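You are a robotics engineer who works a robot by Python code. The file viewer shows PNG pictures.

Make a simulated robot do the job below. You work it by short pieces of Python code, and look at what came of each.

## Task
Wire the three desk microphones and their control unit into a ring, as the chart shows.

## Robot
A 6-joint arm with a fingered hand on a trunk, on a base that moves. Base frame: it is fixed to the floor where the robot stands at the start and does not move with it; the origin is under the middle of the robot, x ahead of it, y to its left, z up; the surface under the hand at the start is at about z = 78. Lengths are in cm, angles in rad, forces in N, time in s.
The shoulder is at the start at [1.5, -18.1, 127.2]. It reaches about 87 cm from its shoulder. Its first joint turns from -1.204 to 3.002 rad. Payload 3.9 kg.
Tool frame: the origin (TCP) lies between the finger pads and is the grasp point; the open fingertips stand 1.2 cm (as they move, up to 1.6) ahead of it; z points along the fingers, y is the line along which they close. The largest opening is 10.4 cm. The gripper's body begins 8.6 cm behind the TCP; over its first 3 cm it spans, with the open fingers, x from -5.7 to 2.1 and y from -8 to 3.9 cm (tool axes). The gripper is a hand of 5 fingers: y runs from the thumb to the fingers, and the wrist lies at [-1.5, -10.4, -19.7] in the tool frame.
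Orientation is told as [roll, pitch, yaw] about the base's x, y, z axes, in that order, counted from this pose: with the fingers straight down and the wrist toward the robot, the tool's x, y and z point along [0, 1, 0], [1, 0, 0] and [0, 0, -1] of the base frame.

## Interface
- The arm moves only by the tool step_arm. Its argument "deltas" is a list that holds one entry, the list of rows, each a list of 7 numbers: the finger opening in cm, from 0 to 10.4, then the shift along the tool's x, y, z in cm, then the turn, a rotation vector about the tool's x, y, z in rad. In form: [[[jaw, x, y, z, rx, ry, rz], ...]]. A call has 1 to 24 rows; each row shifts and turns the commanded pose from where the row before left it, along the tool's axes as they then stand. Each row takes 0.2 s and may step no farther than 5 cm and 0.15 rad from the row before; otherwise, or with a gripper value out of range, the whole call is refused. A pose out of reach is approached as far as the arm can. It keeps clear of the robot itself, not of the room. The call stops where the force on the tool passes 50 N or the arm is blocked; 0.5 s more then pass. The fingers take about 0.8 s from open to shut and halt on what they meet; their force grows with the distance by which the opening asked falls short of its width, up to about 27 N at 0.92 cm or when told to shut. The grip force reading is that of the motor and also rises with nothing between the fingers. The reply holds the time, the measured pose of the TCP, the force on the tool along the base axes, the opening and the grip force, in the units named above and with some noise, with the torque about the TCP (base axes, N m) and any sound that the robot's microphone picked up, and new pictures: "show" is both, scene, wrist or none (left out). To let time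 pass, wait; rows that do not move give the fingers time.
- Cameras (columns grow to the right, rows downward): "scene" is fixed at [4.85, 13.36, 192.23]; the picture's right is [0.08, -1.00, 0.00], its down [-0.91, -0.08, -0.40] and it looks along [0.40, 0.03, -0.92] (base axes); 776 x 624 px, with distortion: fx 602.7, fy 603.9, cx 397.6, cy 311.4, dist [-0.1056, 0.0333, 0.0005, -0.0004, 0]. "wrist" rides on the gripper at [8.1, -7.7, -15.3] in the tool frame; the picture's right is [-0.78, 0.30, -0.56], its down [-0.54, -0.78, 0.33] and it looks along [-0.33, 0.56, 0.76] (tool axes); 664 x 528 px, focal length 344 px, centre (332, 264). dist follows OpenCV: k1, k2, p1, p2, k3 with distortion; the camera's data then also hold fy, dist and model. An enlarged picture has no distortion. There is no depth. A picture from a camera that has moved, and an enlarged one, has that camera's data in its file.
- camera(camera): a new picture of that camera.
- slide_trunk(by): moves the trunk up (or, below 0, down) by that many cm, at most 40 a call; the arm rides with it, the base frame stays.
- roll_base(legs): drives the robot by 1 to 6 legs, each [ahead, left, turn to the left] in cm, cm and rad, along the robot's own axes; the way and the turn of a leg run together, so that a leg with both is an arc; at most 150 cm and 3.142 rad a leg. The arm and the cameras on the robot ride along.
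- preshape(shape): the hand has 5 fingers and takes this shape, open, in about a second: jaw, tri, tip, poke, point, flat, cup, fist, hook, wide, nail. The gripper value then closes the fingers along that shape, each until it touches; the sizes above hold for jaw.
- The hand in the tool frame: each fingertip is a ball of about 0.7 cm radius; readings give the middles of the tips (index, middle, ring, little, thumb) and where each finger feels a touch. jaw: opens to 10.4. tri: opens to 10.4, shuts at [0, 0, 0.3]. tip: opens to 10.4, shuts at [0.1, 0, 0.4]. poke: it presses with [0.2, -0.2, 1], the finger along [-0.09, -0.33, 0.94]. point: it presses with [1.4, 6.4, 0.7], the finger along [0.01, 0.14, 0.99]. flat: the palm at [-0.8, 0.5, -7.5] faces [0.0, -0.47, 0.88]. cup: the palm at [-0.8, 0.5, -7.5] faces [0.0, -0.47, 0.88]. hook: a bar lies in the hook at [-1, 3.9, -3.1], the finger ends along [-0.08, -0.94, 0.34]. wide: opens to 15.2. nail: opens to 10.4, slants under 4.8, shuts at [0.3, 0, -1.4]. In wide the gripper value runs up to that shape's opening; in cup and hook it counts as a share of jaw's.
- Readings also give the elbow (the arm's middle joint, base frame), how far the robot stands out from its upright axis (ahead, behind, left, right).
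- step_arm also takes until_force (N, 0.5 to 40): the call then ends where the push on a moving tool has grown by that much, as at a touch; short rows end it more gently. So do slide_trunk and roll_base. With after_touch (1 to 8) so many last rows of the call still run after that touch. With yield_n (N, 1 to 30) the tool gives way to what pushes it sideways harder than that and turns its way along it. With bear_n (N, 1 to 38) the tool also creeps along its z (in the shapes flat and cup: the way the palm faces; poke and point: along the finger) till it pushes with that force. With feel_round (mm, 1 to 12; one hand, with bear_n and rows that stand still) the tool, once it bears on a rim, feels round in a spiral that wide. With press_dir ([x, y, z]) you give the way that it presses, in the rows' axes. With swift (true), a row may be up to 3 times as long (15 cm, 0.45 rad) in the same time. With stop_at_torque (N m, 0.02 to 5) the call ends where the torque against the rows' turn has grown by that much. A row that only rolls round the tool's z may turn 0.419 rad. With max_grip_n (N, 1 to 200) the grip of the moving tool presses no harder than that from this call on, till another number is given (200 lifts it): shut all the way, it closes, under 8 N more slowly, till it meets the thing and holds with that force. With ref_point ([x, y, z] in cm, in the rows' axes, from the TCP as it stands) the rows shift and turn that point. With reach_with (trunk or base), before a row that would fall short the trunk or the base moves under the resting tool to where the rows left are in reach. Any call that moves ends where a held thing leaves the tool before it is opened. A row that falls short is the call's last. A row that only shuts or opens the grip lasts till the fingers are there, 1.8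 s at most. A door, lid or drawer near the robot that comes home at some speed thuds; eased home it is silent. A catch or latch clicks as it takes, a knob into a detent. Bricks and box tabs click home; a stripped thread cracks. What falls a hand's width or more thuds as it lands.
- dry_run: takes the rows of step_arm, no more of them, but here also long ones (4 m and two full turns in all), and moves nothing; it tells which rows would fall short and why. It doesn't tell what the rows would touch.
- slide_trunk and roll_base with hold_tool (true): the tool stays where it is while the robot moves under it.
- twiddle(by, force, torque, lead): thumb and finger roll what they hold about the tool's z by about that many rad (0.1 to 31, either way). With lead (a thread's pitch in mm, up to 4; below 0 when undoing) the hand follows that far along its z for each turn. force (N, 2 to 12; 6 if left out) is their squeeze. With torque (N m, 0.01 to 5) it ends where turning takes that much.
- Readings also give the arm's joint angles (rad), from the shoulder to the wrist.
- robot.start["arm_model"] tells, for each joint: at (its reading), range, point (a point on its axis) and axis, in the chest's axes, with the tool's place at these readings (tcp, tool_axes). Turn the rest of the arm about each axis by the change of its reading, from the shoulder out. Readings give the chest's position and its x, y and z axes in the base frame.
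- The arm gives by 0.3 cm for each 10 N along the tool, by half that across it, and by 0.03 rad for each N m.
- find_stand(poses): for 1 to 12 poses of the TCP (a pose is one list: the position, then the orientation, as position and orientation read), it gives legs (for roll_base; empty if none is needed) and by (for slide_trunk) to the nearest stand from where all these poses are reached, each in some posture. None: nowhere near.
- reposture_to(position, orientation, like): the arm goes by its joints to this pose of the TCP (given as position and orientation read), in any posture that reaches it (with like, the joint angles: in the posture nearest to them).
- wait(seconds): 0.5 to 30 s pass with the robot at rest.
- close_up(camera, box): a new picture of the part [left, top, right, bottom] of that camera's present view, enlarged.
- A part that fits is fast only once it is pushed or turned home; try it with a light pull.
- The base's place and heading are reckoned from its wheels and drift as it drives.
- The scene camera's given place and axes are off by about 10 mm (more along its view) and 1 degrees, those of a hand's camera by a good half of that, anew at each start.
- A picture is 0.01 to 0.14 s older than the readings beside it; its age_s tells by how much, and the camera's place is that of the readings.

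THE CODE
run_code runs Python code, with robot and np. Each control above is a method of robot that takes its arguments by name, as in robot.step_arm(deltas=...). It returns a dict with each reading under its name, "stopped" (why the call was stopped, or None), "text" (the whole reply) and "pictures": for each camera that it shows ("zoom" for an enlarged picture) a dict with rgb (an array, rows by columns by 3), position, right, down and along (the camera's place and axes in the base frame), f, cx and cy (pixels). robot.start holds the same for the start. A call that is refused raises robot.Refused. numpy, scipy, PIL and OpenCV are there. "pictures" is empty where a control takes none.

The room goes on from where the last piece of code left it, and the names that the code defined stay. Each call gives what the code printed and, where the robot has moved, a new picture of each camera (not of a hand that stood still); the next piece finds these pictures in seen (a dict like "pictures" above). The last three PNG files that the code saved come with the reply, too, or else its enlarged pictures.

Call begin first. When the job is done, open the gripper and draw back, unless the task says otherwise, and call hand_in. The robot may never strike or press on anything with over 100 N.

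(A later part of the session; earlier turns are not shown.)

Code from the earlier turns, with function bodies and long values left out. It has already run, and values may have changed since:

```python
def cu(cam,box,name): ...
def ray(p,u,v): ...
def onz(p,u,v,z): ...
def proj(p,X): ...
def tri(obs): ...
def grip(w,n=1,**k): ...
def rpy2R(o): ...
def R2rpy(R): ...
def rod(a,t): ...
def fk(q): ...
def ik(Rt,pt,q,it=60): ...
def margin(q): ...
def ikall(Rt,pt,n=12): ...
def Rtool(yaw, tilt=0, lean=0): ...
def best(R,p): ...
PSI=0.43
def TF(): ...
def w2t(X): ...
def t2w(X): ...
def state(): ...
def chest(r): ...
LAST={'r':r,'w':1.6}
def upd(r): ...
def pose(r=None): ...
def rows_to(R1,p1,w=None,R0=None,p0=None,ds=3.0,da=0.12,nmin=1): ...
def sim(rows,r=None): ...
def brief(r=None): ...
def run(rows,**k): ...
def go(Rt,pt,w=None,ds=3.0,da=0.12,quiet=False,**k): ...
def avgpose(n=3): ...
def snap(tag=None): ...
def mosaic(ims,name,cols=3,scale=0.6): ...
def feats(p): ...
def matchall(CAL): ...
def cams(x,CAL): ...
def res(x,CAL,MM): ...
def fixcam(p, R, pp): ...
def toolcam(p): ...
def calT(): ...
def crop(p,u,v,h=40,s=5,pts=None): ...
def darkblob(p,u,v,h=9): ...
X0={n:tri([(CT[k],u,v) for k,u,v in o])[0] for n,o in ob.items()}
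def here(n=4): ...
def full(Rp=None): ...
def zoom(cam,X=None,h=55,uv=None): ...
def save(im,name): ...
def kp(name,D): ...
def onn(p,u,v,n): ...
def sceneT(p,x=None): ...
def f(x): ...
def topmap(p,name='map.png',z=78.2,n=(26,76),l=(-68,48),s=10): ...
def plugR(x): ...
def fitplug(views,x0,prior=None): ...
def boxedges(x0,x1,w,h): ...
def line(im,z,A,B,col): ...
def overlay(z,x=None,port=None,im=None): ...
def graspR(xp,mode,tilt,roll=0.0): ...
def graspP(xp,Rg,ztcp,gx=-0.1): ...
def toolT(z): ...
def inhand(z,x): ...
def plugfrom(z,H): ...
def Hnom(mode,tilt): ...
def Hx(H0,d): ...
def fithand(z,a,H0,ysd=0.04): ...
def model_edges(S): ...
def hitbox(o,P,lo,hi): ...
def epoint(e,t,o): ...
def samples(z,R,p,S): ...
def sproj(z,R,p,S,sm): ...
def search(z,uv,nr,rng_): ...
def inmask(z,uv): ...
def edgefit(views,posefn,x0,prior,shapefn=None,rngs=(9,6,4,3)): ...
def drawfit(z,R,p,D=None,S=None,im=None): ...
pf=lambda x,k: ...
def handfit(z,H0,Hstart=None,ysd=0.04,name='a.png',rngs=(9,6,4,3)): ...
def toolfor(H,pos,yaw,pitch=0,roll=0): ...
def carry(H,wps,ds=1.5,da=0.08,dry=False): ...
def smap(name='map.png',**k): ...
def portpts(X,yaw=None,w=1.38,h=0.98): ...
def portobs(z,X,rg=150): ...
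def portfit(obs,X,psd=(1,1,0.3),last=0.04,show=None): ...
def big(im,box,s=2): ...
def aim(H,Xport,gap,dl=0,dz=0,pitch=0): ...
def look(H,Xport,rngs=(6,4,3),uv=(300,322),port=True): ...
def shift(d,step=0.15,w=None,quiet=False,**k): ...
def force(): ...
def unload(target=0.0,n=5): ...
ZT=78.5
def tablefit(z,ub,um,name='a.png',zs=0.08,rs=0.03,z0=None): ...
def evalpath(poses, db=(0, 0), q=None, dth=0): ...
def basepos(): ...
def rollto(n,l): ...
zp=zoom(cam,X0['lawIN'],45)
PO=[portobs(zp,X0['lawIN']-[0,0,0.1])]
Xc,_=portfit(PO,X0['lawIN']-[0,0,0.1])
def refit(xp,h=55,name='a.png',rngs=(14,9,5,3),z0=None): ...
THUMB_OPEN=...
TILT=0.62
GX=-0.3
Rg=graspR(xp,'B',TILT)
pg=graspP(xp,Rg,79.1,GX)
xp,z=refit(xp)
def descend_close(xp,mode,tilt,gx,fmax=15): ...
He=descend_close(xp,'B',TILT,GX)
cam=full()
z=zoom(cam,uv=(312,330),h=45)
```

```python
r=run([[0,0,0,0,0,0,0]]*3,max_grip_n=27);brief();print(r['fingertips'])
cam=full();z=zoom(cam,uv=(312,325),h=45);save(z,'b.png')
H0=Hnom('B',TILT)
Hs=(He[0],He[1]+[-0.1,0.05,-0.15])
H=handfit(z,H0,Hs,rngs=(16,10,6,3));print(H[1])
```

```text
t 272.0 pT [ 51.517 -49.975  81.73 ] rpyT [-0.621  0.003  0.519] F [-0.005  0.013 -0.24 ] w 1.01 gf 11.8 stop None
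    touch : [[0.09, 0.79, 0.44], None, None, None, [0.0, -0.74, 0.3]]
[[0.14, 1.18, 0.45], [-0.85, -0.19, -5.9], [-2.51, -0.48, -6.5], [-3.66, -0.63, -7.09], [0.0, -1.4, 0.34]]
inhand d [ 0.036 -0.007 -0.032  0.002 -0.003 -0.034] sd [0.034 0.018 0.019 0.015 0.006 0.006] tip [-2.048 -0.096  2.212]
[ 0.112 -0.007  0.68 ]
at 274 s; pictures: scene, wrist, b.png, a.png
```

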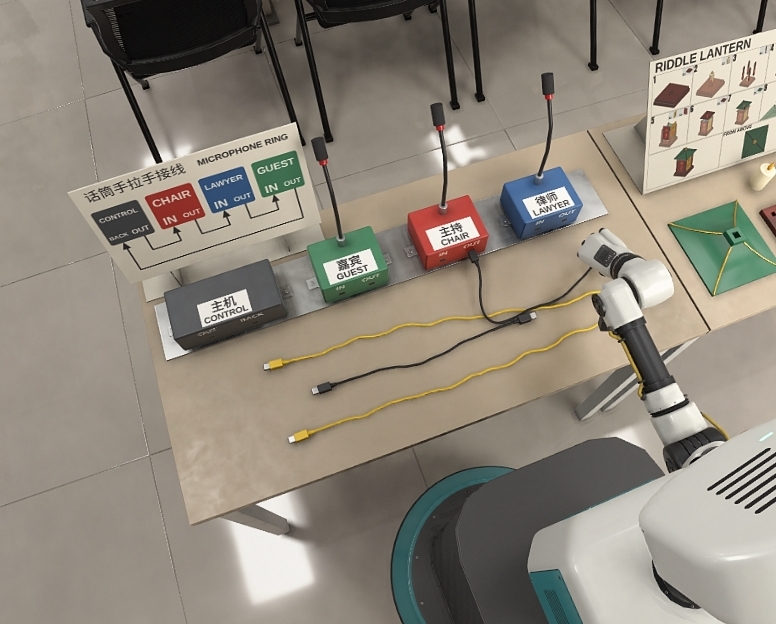

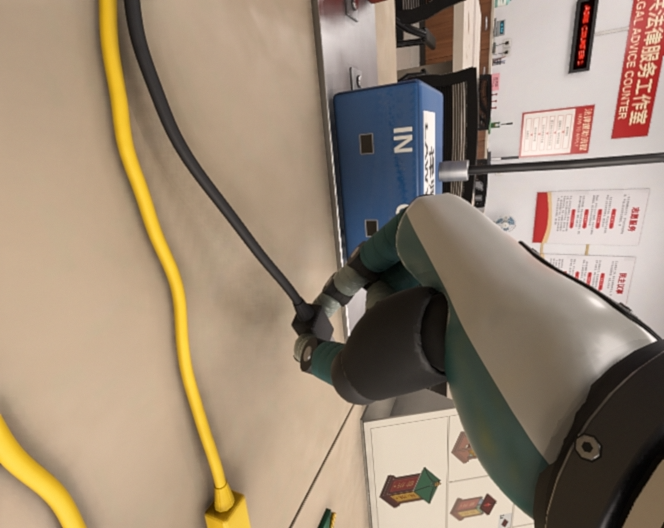

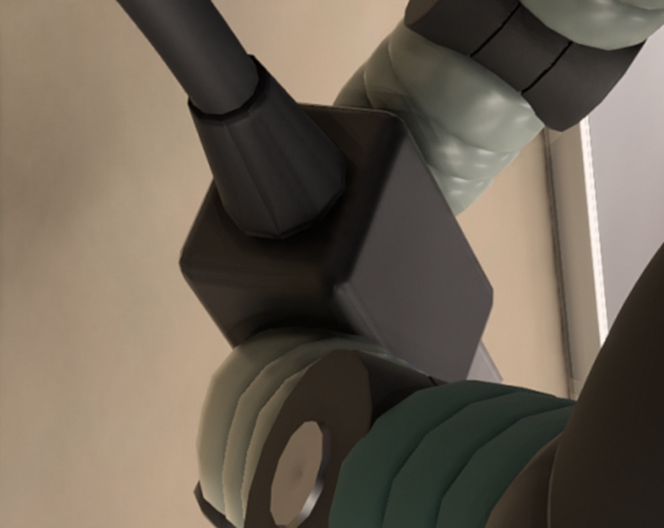

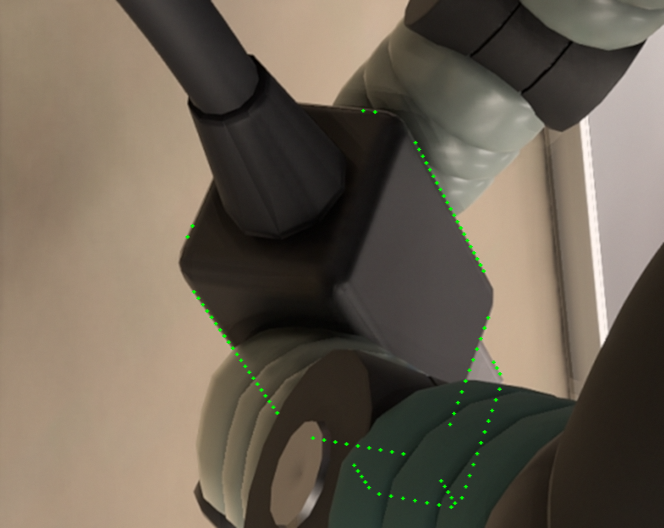

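```python
for i in range(3):
    r=run([[0,0,0,0,0,0,0]]*5,max_grip_n=200);brief()
print(r['text'])
```

```text
t 275.1 pT [ 51.517 -49.975  81.73 ] rpyT [-0.621  0.003  0.519] F [-0.17  -0.131  0.3  ] w 1.0 gf 12.0 stop None
    touch : [[0.14, 0.74, 0.37], None, None, None, [0.17, -0.78, 0.21]]
t 276.2 pT [ 51.517 -49.975  81.73 ] rpyT [-0.621  0.003  0.519] F [ 0.117 -0.009 -0.32 ] w 1.0 gf 12.6 stop None
    touch : [[0.14, 0.88, 0.42], None, None, None, [0.07, -0.8, 0.29]]
t 277.4 pT [ 51.517 -49.975  81.73 ] rpyT [-0.621  0.003  0.519] F [-0.143 -0.    -0.04 ] w 1.0 gf 12.1 stop None
    touch : [[0.15, 0.75, 0.49], None, None, None, [0.1, -0.87, 0.24]]
clock: 277.4
position: [67.66, -23.95, 81.73]
orientation: [-0.621, 0.003, 0.949]
contact_force: [0.1, -1.0, 0.2]
mean force: [-0.13, -0.06, -0.04]
wrist_torque: [-0.04, -0.01, 0.03]
gripper_width: 1.0
gripper_force: 12.1
shape: tip
fingertips: [[0.14, 1.18, 0.45], [-0.85, -0.19, -5.9], [-2.6, -0.45, -6.46], [-3.66, -0.63, -7.09], [0.03, -1.43, 0.35]]
touch: [[0.15, 0.75, 0.49], -, -, -, [0.1, -0.87, 0.24]]
joint angles: [0.072, 0.264, 0.0, 1.696, 0.101, -0.895, -0.661]
elbow: [22.99, -33.28, 95.19]
joints allow a turn about the tool's z of: [3.316, -2.618]
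trunk travel left (down, up): [-37.5, 8.2]
robot x, y, heading: [6.42, -11.28, 0.427]
stands out: [53.6, 31.5, 28.4, 38.6]
chest position: [4.23, -12.84, 127.13]
chest axes: [[0.9108, 0.4125, -0.0196], [-0.4125, 0.9109, 0.0027], [0.019, 0.0057, 0.9998]]
at 277 s; pictures: scene, wrist
```

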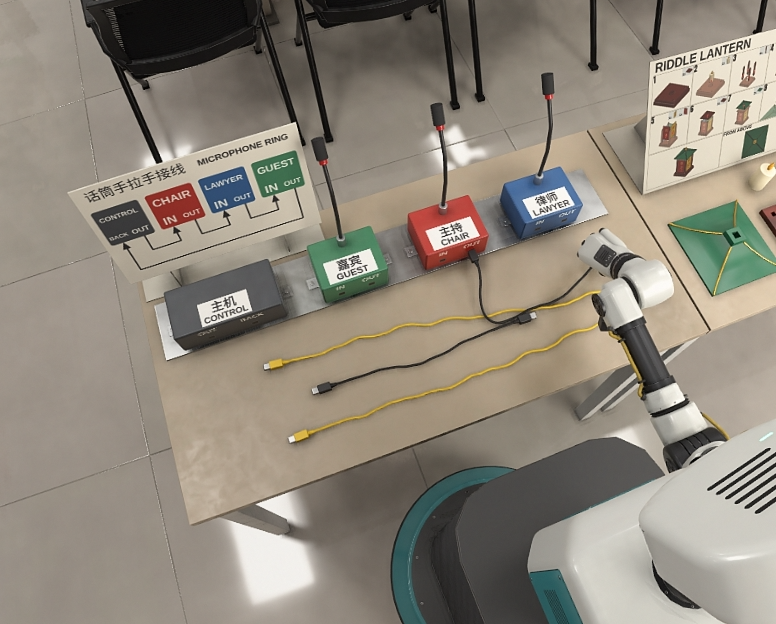

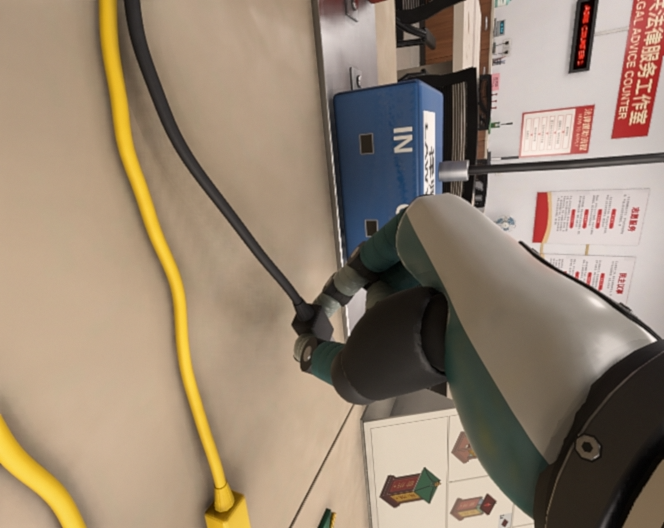

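```python
R,p=pose();pT=w2t(p)
go(TF().T@R,[pT[0],pT[1],79.4],ds=0.4)
for w in [0.7,1.1]:
    r=run([[w,0,0,0,0,0,0]]*2);brief()
r=run([[0,0,0,0,0,0,0]]*3,max_grip_n=26);brief()
cam=full();z=zoom(cam,uv=(312,325),h=45);H=handfit(z,H0,H,rngs=(12,8,5,3));print(H[1])
```

```text
t 278.9 pT [ 51.492 -50.052  79.28 ] rpyT [-0.621  0.003  0.519] F [ 0.629 -0.068 -0.2  ] w 0.97 gf 12.1 stop None
    touch : [[0.1, 0.8, 0.42], None, None, None, [-0.01, -0.84, 0.27]]
t 279.9 pT [ 51.496 -50.043  79.29 ] rpyT [-0.621  0.003  0.519] F [-0.174 -0.019  0.1  ] w 0.85 gf 3.3 stop None
    touch : [[0.13, 0.85, 0.45], None, None, None, [0.01, -0.8, 0.37]]
t 280.5 pT [ 51.492 -50.052  79.3  ] rpyT [-0.621  0.003  0.519] F [ 0.208 -0.338  0.09 ] w 1.07 gf 0.1 stop None
    touch : [[0.06, 0.79, 0.46], None, None, None, [-0.03, -0.72, 0.3]]
t 281.7 pT [ 51.492 -50.052  79.29 ] rpyT [-0.621  0.003  0.519] F [ 0.114  0.058 -0.09 ] w 0.58 gf 25.3 stop None
    touch : [[0.11, 0.74, 0.42], None, None, None, [0.03, -0.84, 0.33]]
inhand d [ 0.146  0.026 -0.094 -0.066  0.02   0.019] sd [0.044 0.022 0.024 0.017 0.007 0.006] tip [-2.066  0.078  2.377]
[0.059 0.026 0.794]
at 284 s; pictures: scene, wrist, a.png
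```

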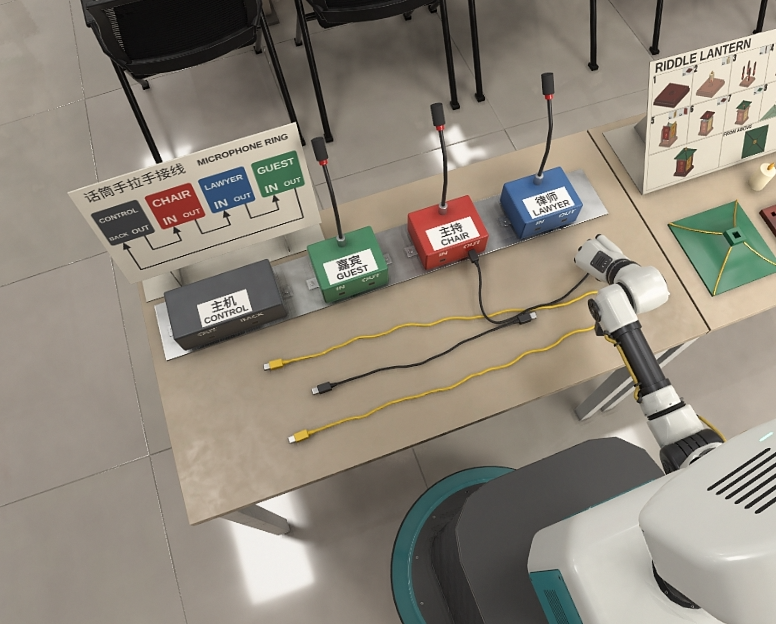

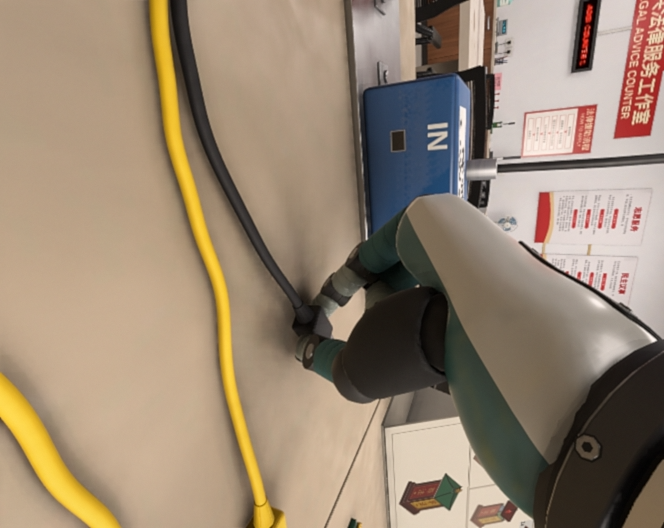

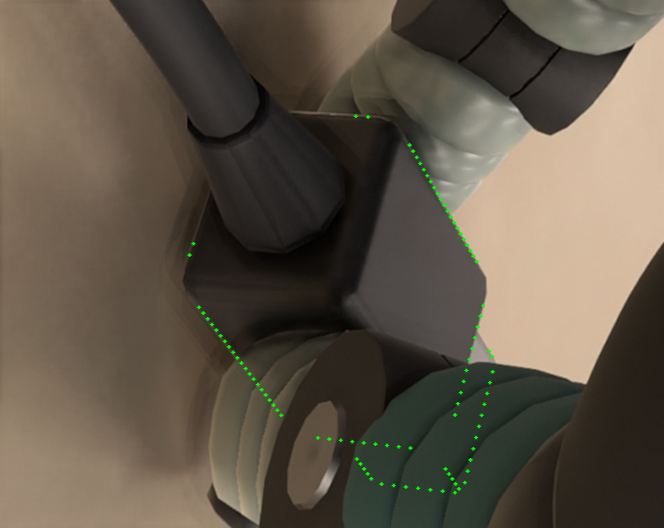

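```python
shift((0,0,2.5),step=0.6)
def seeport(Xc,PO,X00,h=40,name='b.png'):
    cam=full();zp=zoom(cam,Xc,h);PO.append(portobs(zp,Xc,120));Xc,Xl=portfit(PO,X00)
    if name: save(overlay(zp,port=Xl),name)
    return Xc,cam
X00=X0['lawIN']-[0,0,0.1]
Xc,cam=seeport(Xc,PO,X00)
carry(H,[(52,-46,81.5,-0.4)],ds=1,da=0.06);Xc,cam=seeport(Xc,PO,X00)
carry(H,[(55,-44,81.3,0)],ds=1,da=0.06);Xc,cam=seeport(Xc,PO,X00)
z=zoom(cam,uv=(312,325),h=45);H=handfit(z,H0,H,rngs=(12,8,5,3));print(H[1])
```

```text
t 285.1 pT [ 51.53 -49.97  81.93] rpyT [-0.621  0.002  0.519] F [ 0.042  0.091 -0.3  ] w 0.67 gf 26.0 stop None
    touch : [[0.1, 0.82, 0.36], None, None, None, [-0.05, -0.82, 0.32]]
port [ 62.58  -41.169  81.187] sd [0.078 0.029 0.057] view offs [-0.01 -0.   -0.04  0.01  0.    0.04] res 0.3
sim (True, 0.69, 0.08, array([ 0.04,  0.5 ,  0.  ,  1.74,  0.95, -0.91, -1.39])) 11
t 290.0 pT [ 51.644 -45.93   82.02 ] rpyT [-0.64  -0.068  1.146] F [ 0.454 -0.208 -0.2  ] w 0.59 gf 26.1 stop None
    touch : [[-0.03, 0.79, 0.32], None, None, None, [-0.33, -0.83, 0.35]]
port [ 62.654 -41.188  81.105] sd [0.077 0.035 0.055] view offs [-0.01  0.02  0.    0.    0.02  0.1   0.   -1.32 -0.27] res 0.49
sim (True, 0.78, 0.08, array([ 0.29,  0.5 ,  0.  ,  1.45,  1.27, -1.22, -1.89])) 7
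t 294.5 pT [ 54.475 -44.027  81.95 ] rpyT [-0.635 -0.063  1.55 ] F [-0.091  0.042 -0.1  ] w 0.64 gf 25.6 stop None
    touch : [[0.11, 0.79, 0.36], None, None, None, [0.09, -0.87, 0.27]]
port [ 62.646 -41.171  81.097] sd [0.065 0.027 0.04 ] view offs [-0.    0.01  0.01  0.    0.01  0.11  0.   -1.33 -0.26 -0.01  0.04 -0.01] res 0.71
inhand d [-0.109 -0.017 -0.014 -0.102  0.072  0.154] sd [0.244 0.038 0.075 0.284 0.115 0.093] tip [-1.794  0.387  2.254]
[ 0.22  -0.017  0.581]
at 297 s; pictures: scene, wrist, b.png, a.png
```

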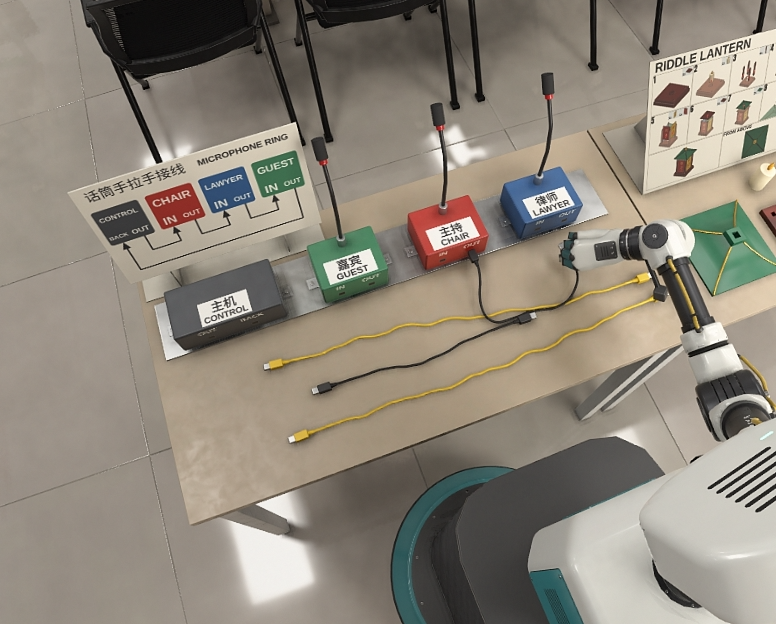

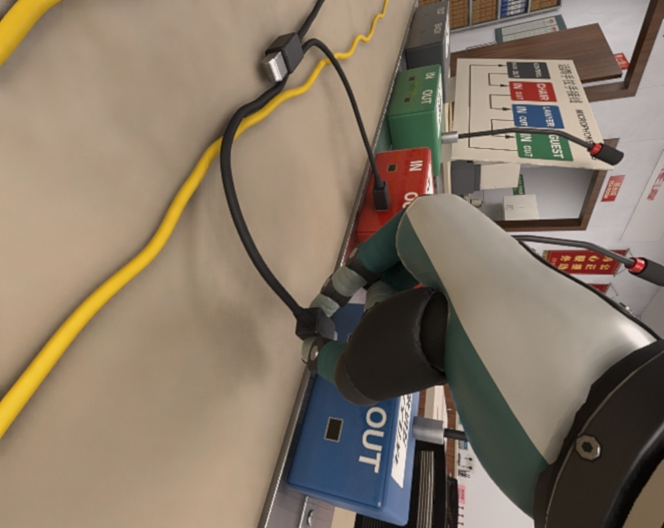

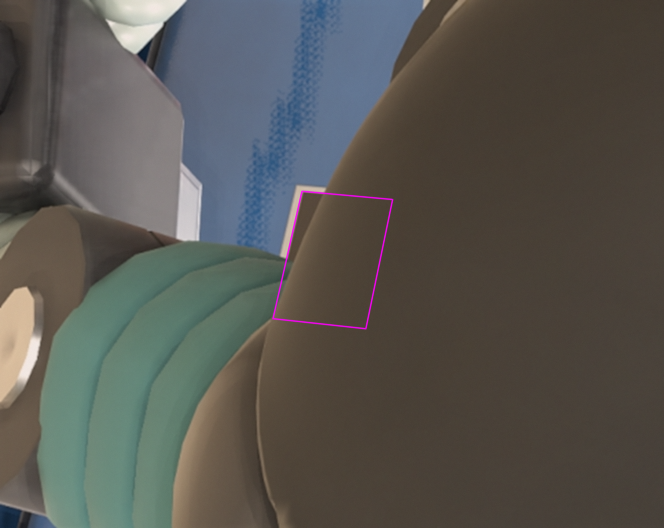

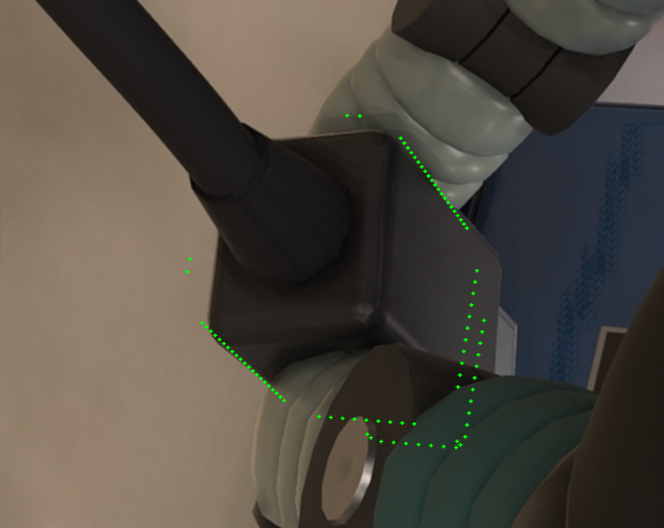

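```python
print(LAST['r']['fingertips'])
Hm=fithand(z,dict(btkl=(388,132),btkr=(373,315),bukr=(210,330),btfl=(501,262),mtfl=(517,321)),H0,ysd=0.1)
H=handfit(z,H0,Hm,rngs=(6,4,3),ysd=0.1);print(H[1],plugfrom(z,H))
save(overlay(z,plugfrom(z,Hm)),'b.png')
```

```text
[[0.15, 1.14, 0.39], [-0.8, -0.26, -5.75], [-2.46, -0.46, -6.49], [-3.65, -0.61, -7.09], [-0.32, -1.39, 0.21]]
inhand d [ 0.177  0.005  0.097 -0.196  0.006  0.153] sd [0.177 0.087 0.088 0.021 0.009 0.014] maxres 7.7
inhand d [ 0.284  0.039  0.022 -0.192 -0.001  0.155] sd [0.103 0.058 0.057 0.014 0.006 0.007] tip [-2.254  0.449  2.299]
[-0.121  0.039  0.78 ] [ 55.044 -43.969  81.388  -0.132  -0.025   0.131]
at 297 s; pictures: a.png, b.png
```

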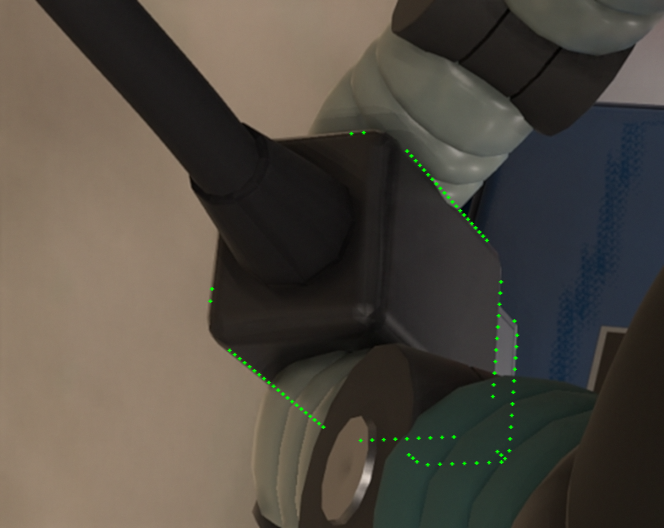

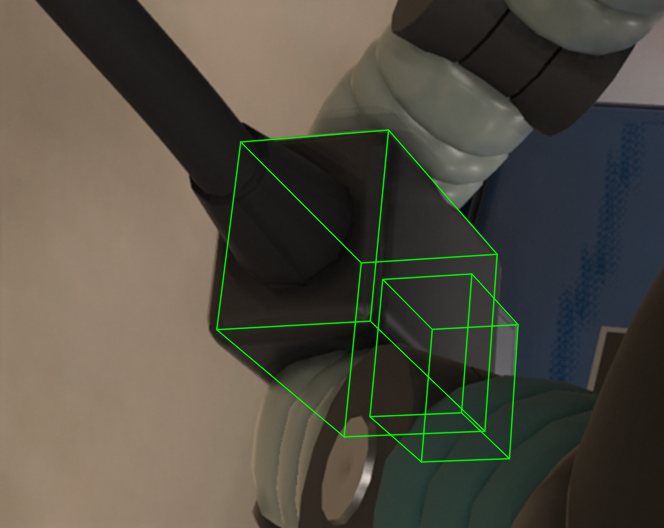

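```python
PO=PO[:2]
DOUT=np.array([-0.05,-6.4,0])
PO2=[portobs(zoom(cam,Xc+DOUT,40),Xc+DOUT,120)]
Xo,_=portfit(PO2,Xc+DOUT);Xc,_=portfit(PO,X00)
carry(H,[aim(H,Xc,2.0)],ds=0.7,da=0.04)
Xo,cam=seeport(Xo,PO2,Xc+DOUT)
z=zoom(cam,uv=(318,330),h=45);H=handfit(z,H0,H,rngs=(8,5,3),ysd=0.06,name=None);xp=plugfrom(z,H);print(H[1],xp,LAST['r']['fingertips'])
save(overlay(z,port=Xc,im=drawfit(z,plugR(xp),xp[:3])),'a.png')
```

```text
port [ 62.538 -47.536  81.094] sd [0.093 0.043 0.049] view offs [-0.  0. -0.] res 0.38
port [ 62.58  -41.169  81.187] sd [0.078 0.029 0.057] view offs [-0.01 -0.   -0.04  0.01  0.    0.04] res 0.3
sim (True, 0.79, 0.02, array([ 0.35,  0.42,  0.  ,  1.38,  1.23, -1.15, -1.76])) 6
t 298.4 pT [ 57.428 -41.212  81.91 ] rpyT [-0.587 -0.189  1.408] F [ 0.53   0.197 -0.2  ] w 0.62 gf 25.8 stop None
    touch : [[0.11, 0.77, 0.49], None, None, None, [0.21, -0.79, 0.29]]
port [ 62.548 -47.603  81.15 ] sd [0.061 0.075 0.061] view offs [-0.02  0.07 -0.05  0.02 -0.07  0.05] res 0.39
inhand d [ 0.356  0.     0.15  -0.02  -0.114  0.127] sd [0.114 0.06  0.062 0.059 0.016 0.032] tip [-2.554  0.334  1.99 ]
[-0.254  0.     0.717] [ 57.947 -41.259  81.399   0.173  -0.103  -0.053] [[0.13, 1.06, 0.32], [-0.8, -0.26, -5.75], [-2.46, -0.46, -6.49], [-3.65, -0.61, -7.09], [0.26, -1.26, 0.29]]
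at 302 s; pictures: scene, wrist, b.png, a.png
```

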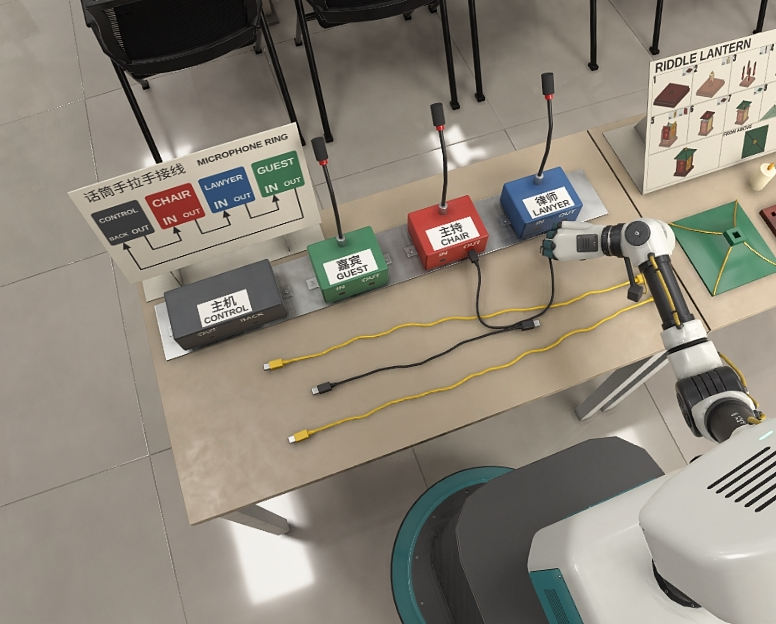

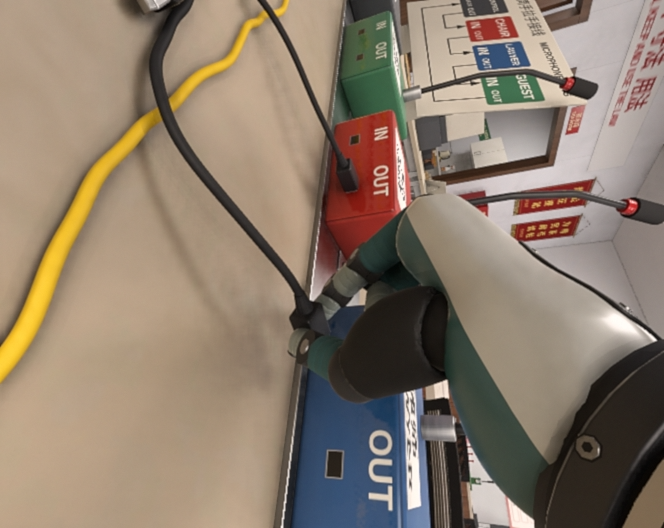

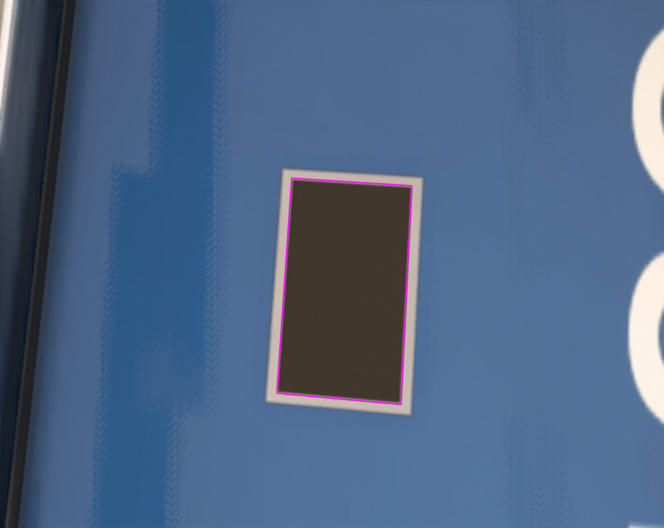

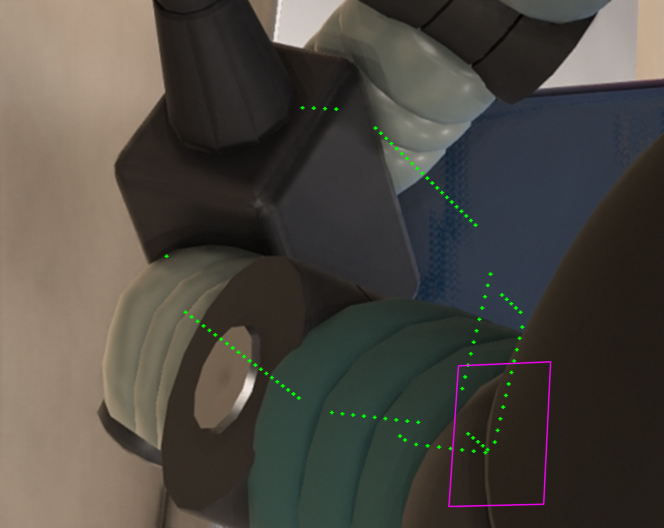

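```python
ims=[]
for i in range(6):
    r=upd(robot.wait(seconds=0.7));print(r['clock'],r['fingertips'][0],r['fingertips'][4],r['gripper_width'],r['gripper_force'],r['touch'][0],r['touch'][4])
    ims.append(zoom(cam,uv=(318,330),h=45)['rgb'])
mosaic(ims,'a.png',3,0.6)
```

```text
302.9 [0.29, 1.07, 0.46] [-0.37, -1.22, 0.19] 0.63 26.2 [0.12, 0.8, 0.47] [-0.2, -0.8, 0.32]
304.0 [0.29, 1.07, 0.46] [-0.12, -1.38, 0.29] 0.64 26.3 [0.04, 0.73, 0.48] [0.0, -0.94, 0.29]
305.0 [0.08, 1.11, 0.44] [0.52, -1.28, 0.32] 0.66 25.9 [0.1, 0.7, 0.41] [0.42, -0.84, 0.28]
305.7 [0.08, 1.11, 0.44] [0.11, -1.3, 0.3] 0.67 25.9 [0.05, 0.69, 0.41] [0.24, -0.91, 0.26]
306.4 [0.08, 1.11, 0.44] [0.11, -1.3, 0.3] 0.66 25.9 [0.09, 0.63, 0.41] [0.27, -0.9, 0.38]
307.1 [0.17, 1.14, 0.42] [-0.35, -1.36, 0.17] 0.67 26.1 [0.1, 0.72, 0.36] [-0.12, -0.82, 0.25]
at 307 s; pictures: scene, wrist, a.png
```

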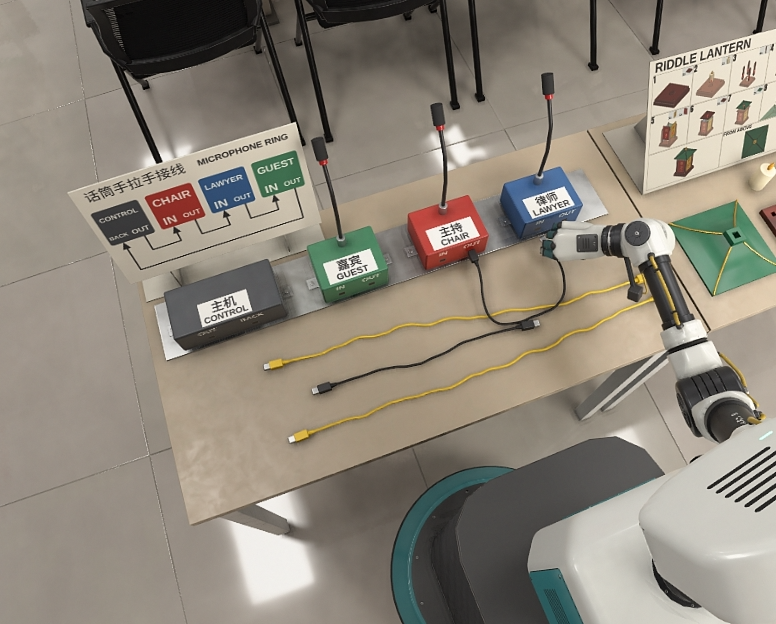

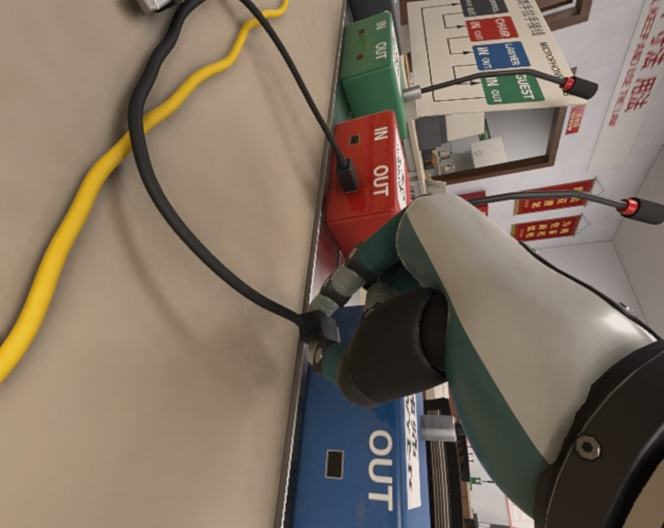

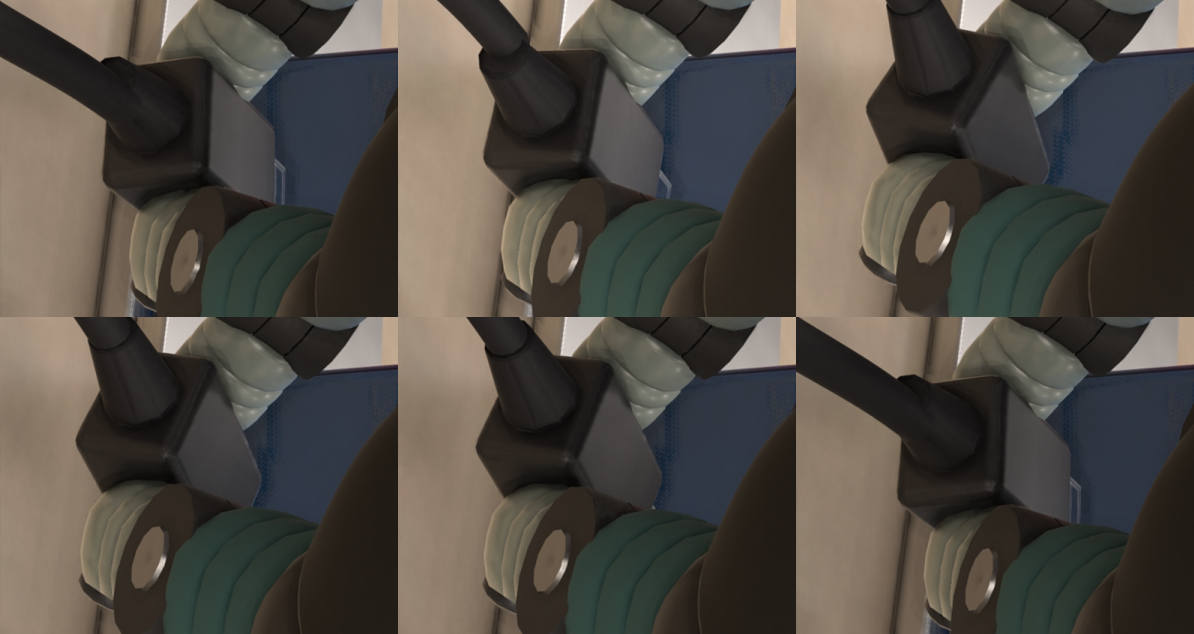

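```python
r=run([[0,0,0,0,0,0,0]]*3,max_grip_n=15);brief()
def watch(n=6,name='a.png',uv=(318,330)):
    ims=[]
    for i in range(n):
        r=upd(robot.wait(seconds=0.7));print(r['clock'],r['fingertips'][0],r['fingertips'][4],r['gripper_width'],r['gripper_force'],r['touch'][0],r['touch'][4])
        ims.append(zoom(cam,uv=uv,h=45)['rgb'])
    mosaic(ims,name,3,0.6)
watch()
```

```text
t 308.6 pT [ 57.313 -41.247  81.75 ] rpyT [-0.589 -0.189  1.408] F [ 0.123 -0.211 -0.19 ] w 0.84 gf 15.4 stop None
    touch : [[0.72, 0.77, 0.45], None, None, None, [0.19, -0.82, 0.27]]
309.4 [0.4, 1.04, 0.55] [0.0, -1.42, 0.34] 0.77 14.9 [0.29, 0.71, 0.37] [0.06, -0.89, 0.34]
310.5 [0.12, 1.05, 0.45] [0.62, -1.36, 0.31] 0.83 15.1 [0.18, 0.76, 0.43] [0.51, -0.92, 0.32]
311.5 [0.2, 1.2, 0.51] [0.02, -1.3, 0.22] 0.83 14.8 [0.17, 0.86, 0.4] [0.1, -0.81, 0.26]
312.2 [0.83, 1.06, 0.5] [-0.09, -1.32, 0.35] 0.88 15.2 [0.66, 0.69, 0.4] [0.12, -0.91, 0.39]
313.3 [0.42, 1.06, 0.59] [0.41, -1.35, 0.27] 0.85 14.8 [0.45, 0.7, 0.39] [0.45, -0.81, 0.34]
314.2 [0.24, 1.08, 0.35] [0.41, -1.35, 0.27] 0.85 14.7 [0.41, 0.63, 0.44] [0.44, -0.86, 0.31]
at 314 s; pictures: scene, wrist, a.png
```

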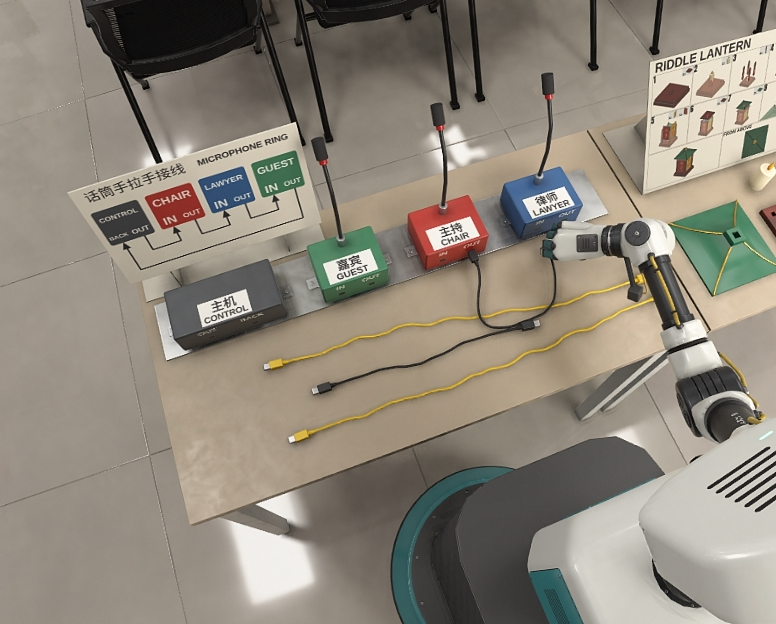

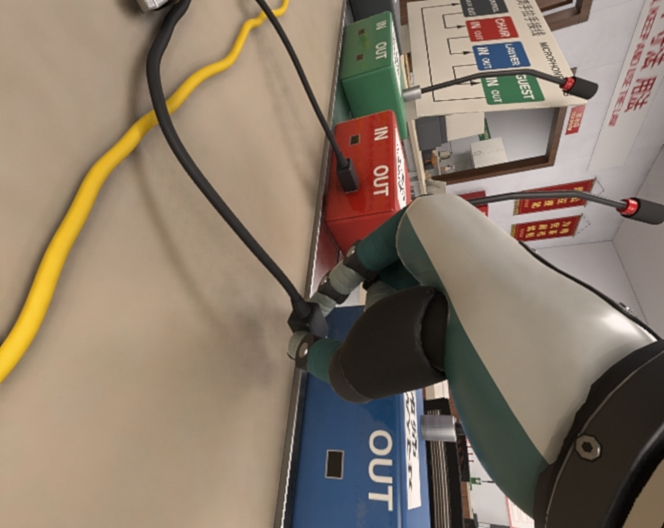

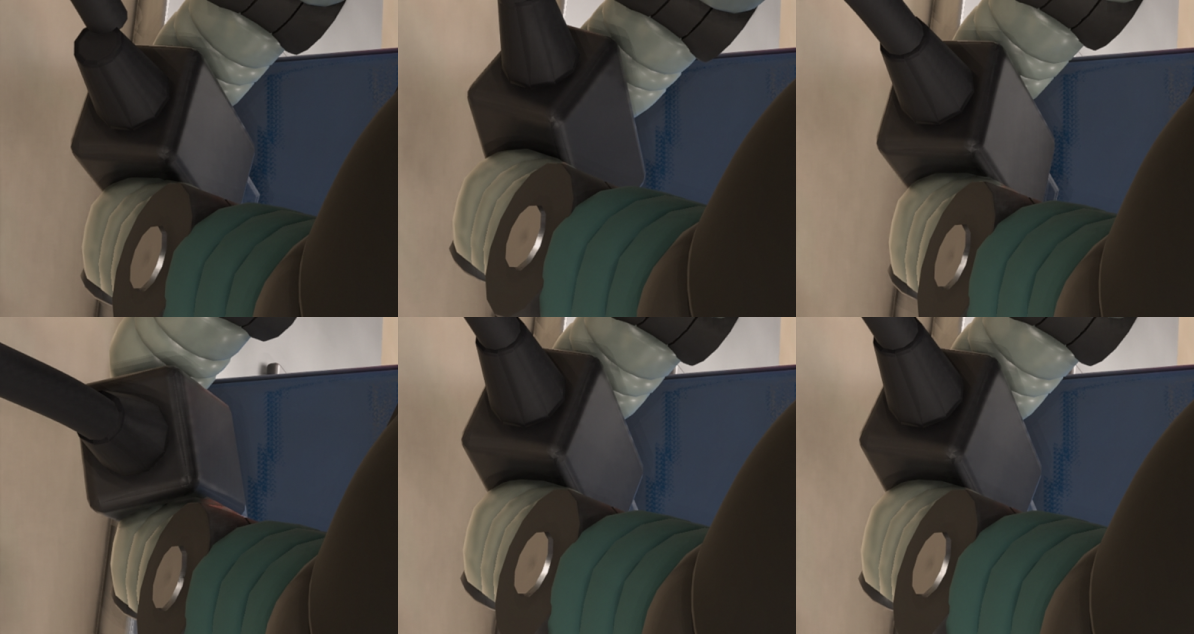

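```python
Hn=(H0[0],np.array([0.1,0,0.78]))
carry(Hn,[(55,-44,81.3,0),(52,-47,80.5,-0.5),(51.8,-49,79.6,-0.8)],ds=1,da=0.06)
r=shift((0,0,-1.3),step=0.15,until_force=2.5)
run([[1.4,0,0,0,0,0,0],[2.0,0,0,0,0,0,0],[2.9,0,0,0,0,0,0]]);shift((0,0,1.8),step=0.6)
cam=full();z=zoom(cam,(51.8,-49,78.5),55);save(z,'a.png');print(LAST['r']['fingertips'])
```

```text
sim (True, 0.74, 0.07, array([ 0.04,  0.34,  0.  ,  1.71,  0.42, -0.86, -0.97])) 20
t 318.8 pT [ 51.467 -48.643  80.29 ] rpyT [-0.615 -0.002  0.768] F [0.697 0.56  0.9  ] w 0.87 gf 15.7 stop None
    touch : [[0.0, 0.64, 0.45], None, None, None, [-0.08, -0.9, 0.27]]
t 321.4 pT [ 51.601 -48.617  79.13 ] rpyT [-0.62  -0.002  0.769] F [ 0.958 -0.549  2.2  ] w 0.87 gf 15.1 stop stopped in row 9: the force on the tool changed by as much as was asked; the commanded pose now lies on the row's line, as far along as the tool got
    touch : [[0.13, 0.65, 0.46], None, None, None, [0.04, -0.79, 0.29]]
    stopped in row 9 : the force on the tool changed by as much as was asked; the commanded pose now lies on the row's line, as far along as the tool got
t 325.3 pT [ 51.543 -48.623  81.05 ] rpyT [-0.618 -0.001  0.771] F [ 0.371 -0.39  -0.1  ] w 2.85 gf 0.1 stop None
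[[0.06, 2.11, 0.38], [-0.93, -0.36, -4.68], [-2.47, -0.71, -5.49], [-3.53, -0.83, -6.23], [-0.05, -2.34, 0.31]]
at 327 s; pictures: scene, wrist, a.png
```

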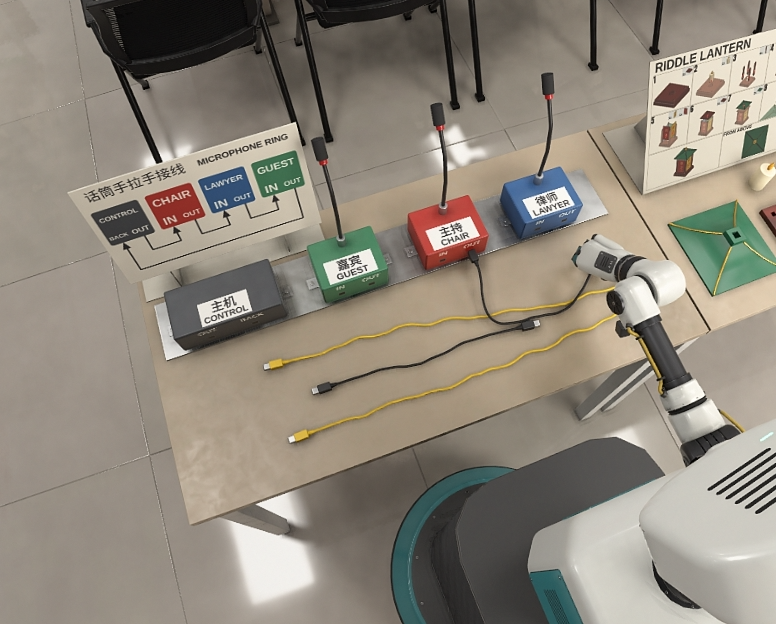

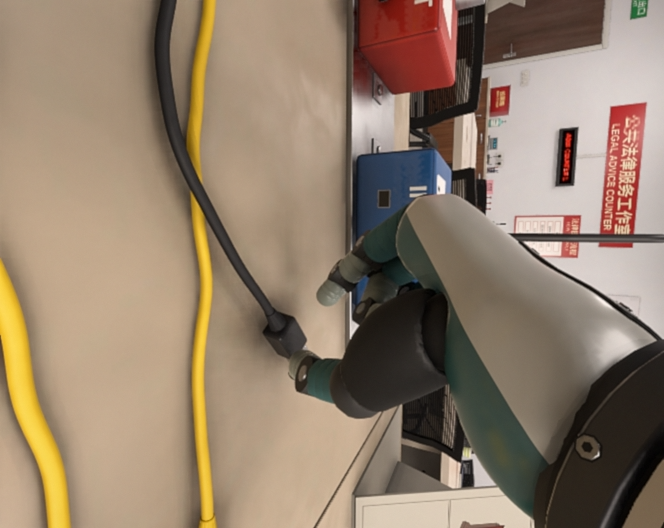

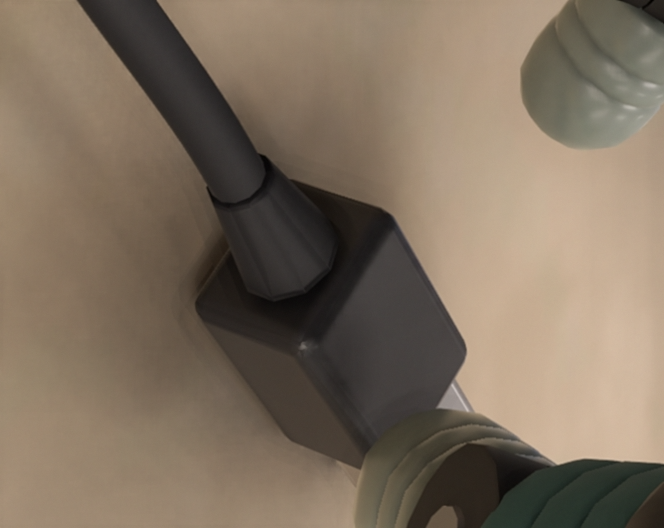

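```python
z['excl']=[(THUMB_OPEN*z['f']+[z['cx'],z['cy']]).tolist()]
xp=fitplug([(z,dict(btkl=(390,212),btkr=(307,348),bukr=(196,305),btfl=(466,352),bufr=(290,438)))],[51.8,-49,78.5,0,0,-0.8],([51.8,-49,78.5,0,0,-0.8],[9,9,.04,.02,.02,9]))
xp,z=refit(xp,rngs=(8,5,3),name='b.png')
Rg=graspR(xp,'B',TILT);pg=graspP(xp,Rg,79.0,GX)
go(Rg,pg+[0,0,1.6],w=2.4)
r=go(Rg,pg-[0,0,0.2],ds=0.15,until_force=3)
Rb,pb=here(2);brief();print(LAST['r']['fingertips'])
r=run([[0,0,0,0,0,0,0]]*2,max_grip_n=8);brief();print(r['fingertips'])
shift((0,0,1.5),step=0.5)
r=run([[0,0,0,0,0,0,0]]*2,max_grip_n=15);brief()
cam=full();watch(uv=(312,325))
```

```text
plug [ 51.782 -49.659  78.537   0.142   0.056  -0.868] sd [0.099 0.041 0.062 0.015 0.013 0.01 ] maxres 14.2
plug [ 51.661 -49.629  78.643   0.005   0.016  -0.866] sd [0.043 0.022 0.026 0.019 0.01  0.009]
t 330.7 pT [ 51.478 -49.363  80.51 ] rpyT [-0.624 -0.009  0.714] F [ 0.034  0.314 -1.3  ] w 2.6 gf 0.0 stop None
t 333.8 pT [ 51.387 -49.322  79.21 ] rpyT [-0.622  0.006  0.701] F [-0.379  0.614  1.1  ] w 2.24 gf 6.4 stop stopped in row 12: the force on the tool changed by as much as was asked; the commanded pose now lies on the row's line, as far along as the tool got
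    touch : [[0.14, 0.86, 0.34], None, None, None, [0.13, -0.89, 0.34]]
    stopped in row 12 : the force on the tool changed by as much as was asked; the commanded pose now lies on the row's line, as far along as the tool got
t 334.9 pT [ 51.381 -49.407  79.11 ] rpyT [-0.622  0.006  0.701] F [-0.232 -0.29   1.43 ] w 2.61 gf 0.0 stop None
    touch : [None, None, None, None, [0.33, -2.27, 1.16]]
[[0.02, 2.03, 0.39], [-0.72, -0.36, -4.73], [-2.47, -0.69, -5.67], [-3.66, -0.75, -6.24], [0.0, -2.07, 0.29]]
t 335.9 pT [ 51.411 -49.366  79.17 ] rpyT [-0.622  0.004  0.701] F [0.402 0.421 1.39 ] w 1.16 gf 6.5 stop None
    touch : [[0.24, 1.17, 0.9], None, None, None, [-0.07, -0.89, 0.28]]
[[0.03, 1.2, 0.42], [-0.72, -0.36, -4.73], [-2.47, -0.69, -5.67], [-3.66, -0.75, -6.24], [-0.08, -1.66, 0.25]]
t 337.0 pT [ 51.385 -49.255  80.64 ] rpyT [-0.622  0.006  0.701] F [-0.208 -0.454 -0.2  ] w 1.24 gf 3.6 stop None
    touch : [[0.01, 0.71, 0.37], None, None, None, [0.02, -0.98, 0.31]]
t 337.8 pT [ 51.403 -49.263  80.64 ] rpyT [-0.622  0.006  0.701] F [ 0.069 -0.065  0.08 ] w 1.23 gf 6.8 stop None
    touch : [[0.1, 0.7, 0.4], None, None, None, [0.01, -0.87, 0.32]]
340.6 [0.12, 1.24, 0.28] [-0.02, -1.44, 0.28] 1.23 7.0 [0.05, 0.74, 0.32] [-0.01, -0.84, 0.31]
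341.4 [0.12, 1.24, 0.28] [-0.02, -1.44, 0.28] 1.23 7.2 [0.14, 0.72, 0.49] [0.01, -0.94, 0.33]
342.1 [0.12, 1.24, 0.28] [-0.02, -1.44, 0.28] 1.23 6.4 [0.08, 0.75, 0.35] [-0.01, -0.88, 0.29]
342.8 [0.12, 1.24, 0.28] [-0.02, -1.44, 0.28] 1.23 6.8 [0.12, 0.71, 0.31] [-0.02, -0.93, 0.33]
343.4 [0.12, 1.24, 0.28] [-0.02, -1.44, 0.28] 1.23 7.1 [0.13, 0.69, 0.38] [0.04, -0.9, 0.3]
344.1 [0.12, 1.24, 0.28] [-0.02, -1.44, 0.28] 1.23 7.0 [0.07, 0.7, 0.43] [0.03, -0.86, 0.29]
at 344 s; pictures: scene, wrist, b.png, a.png
```

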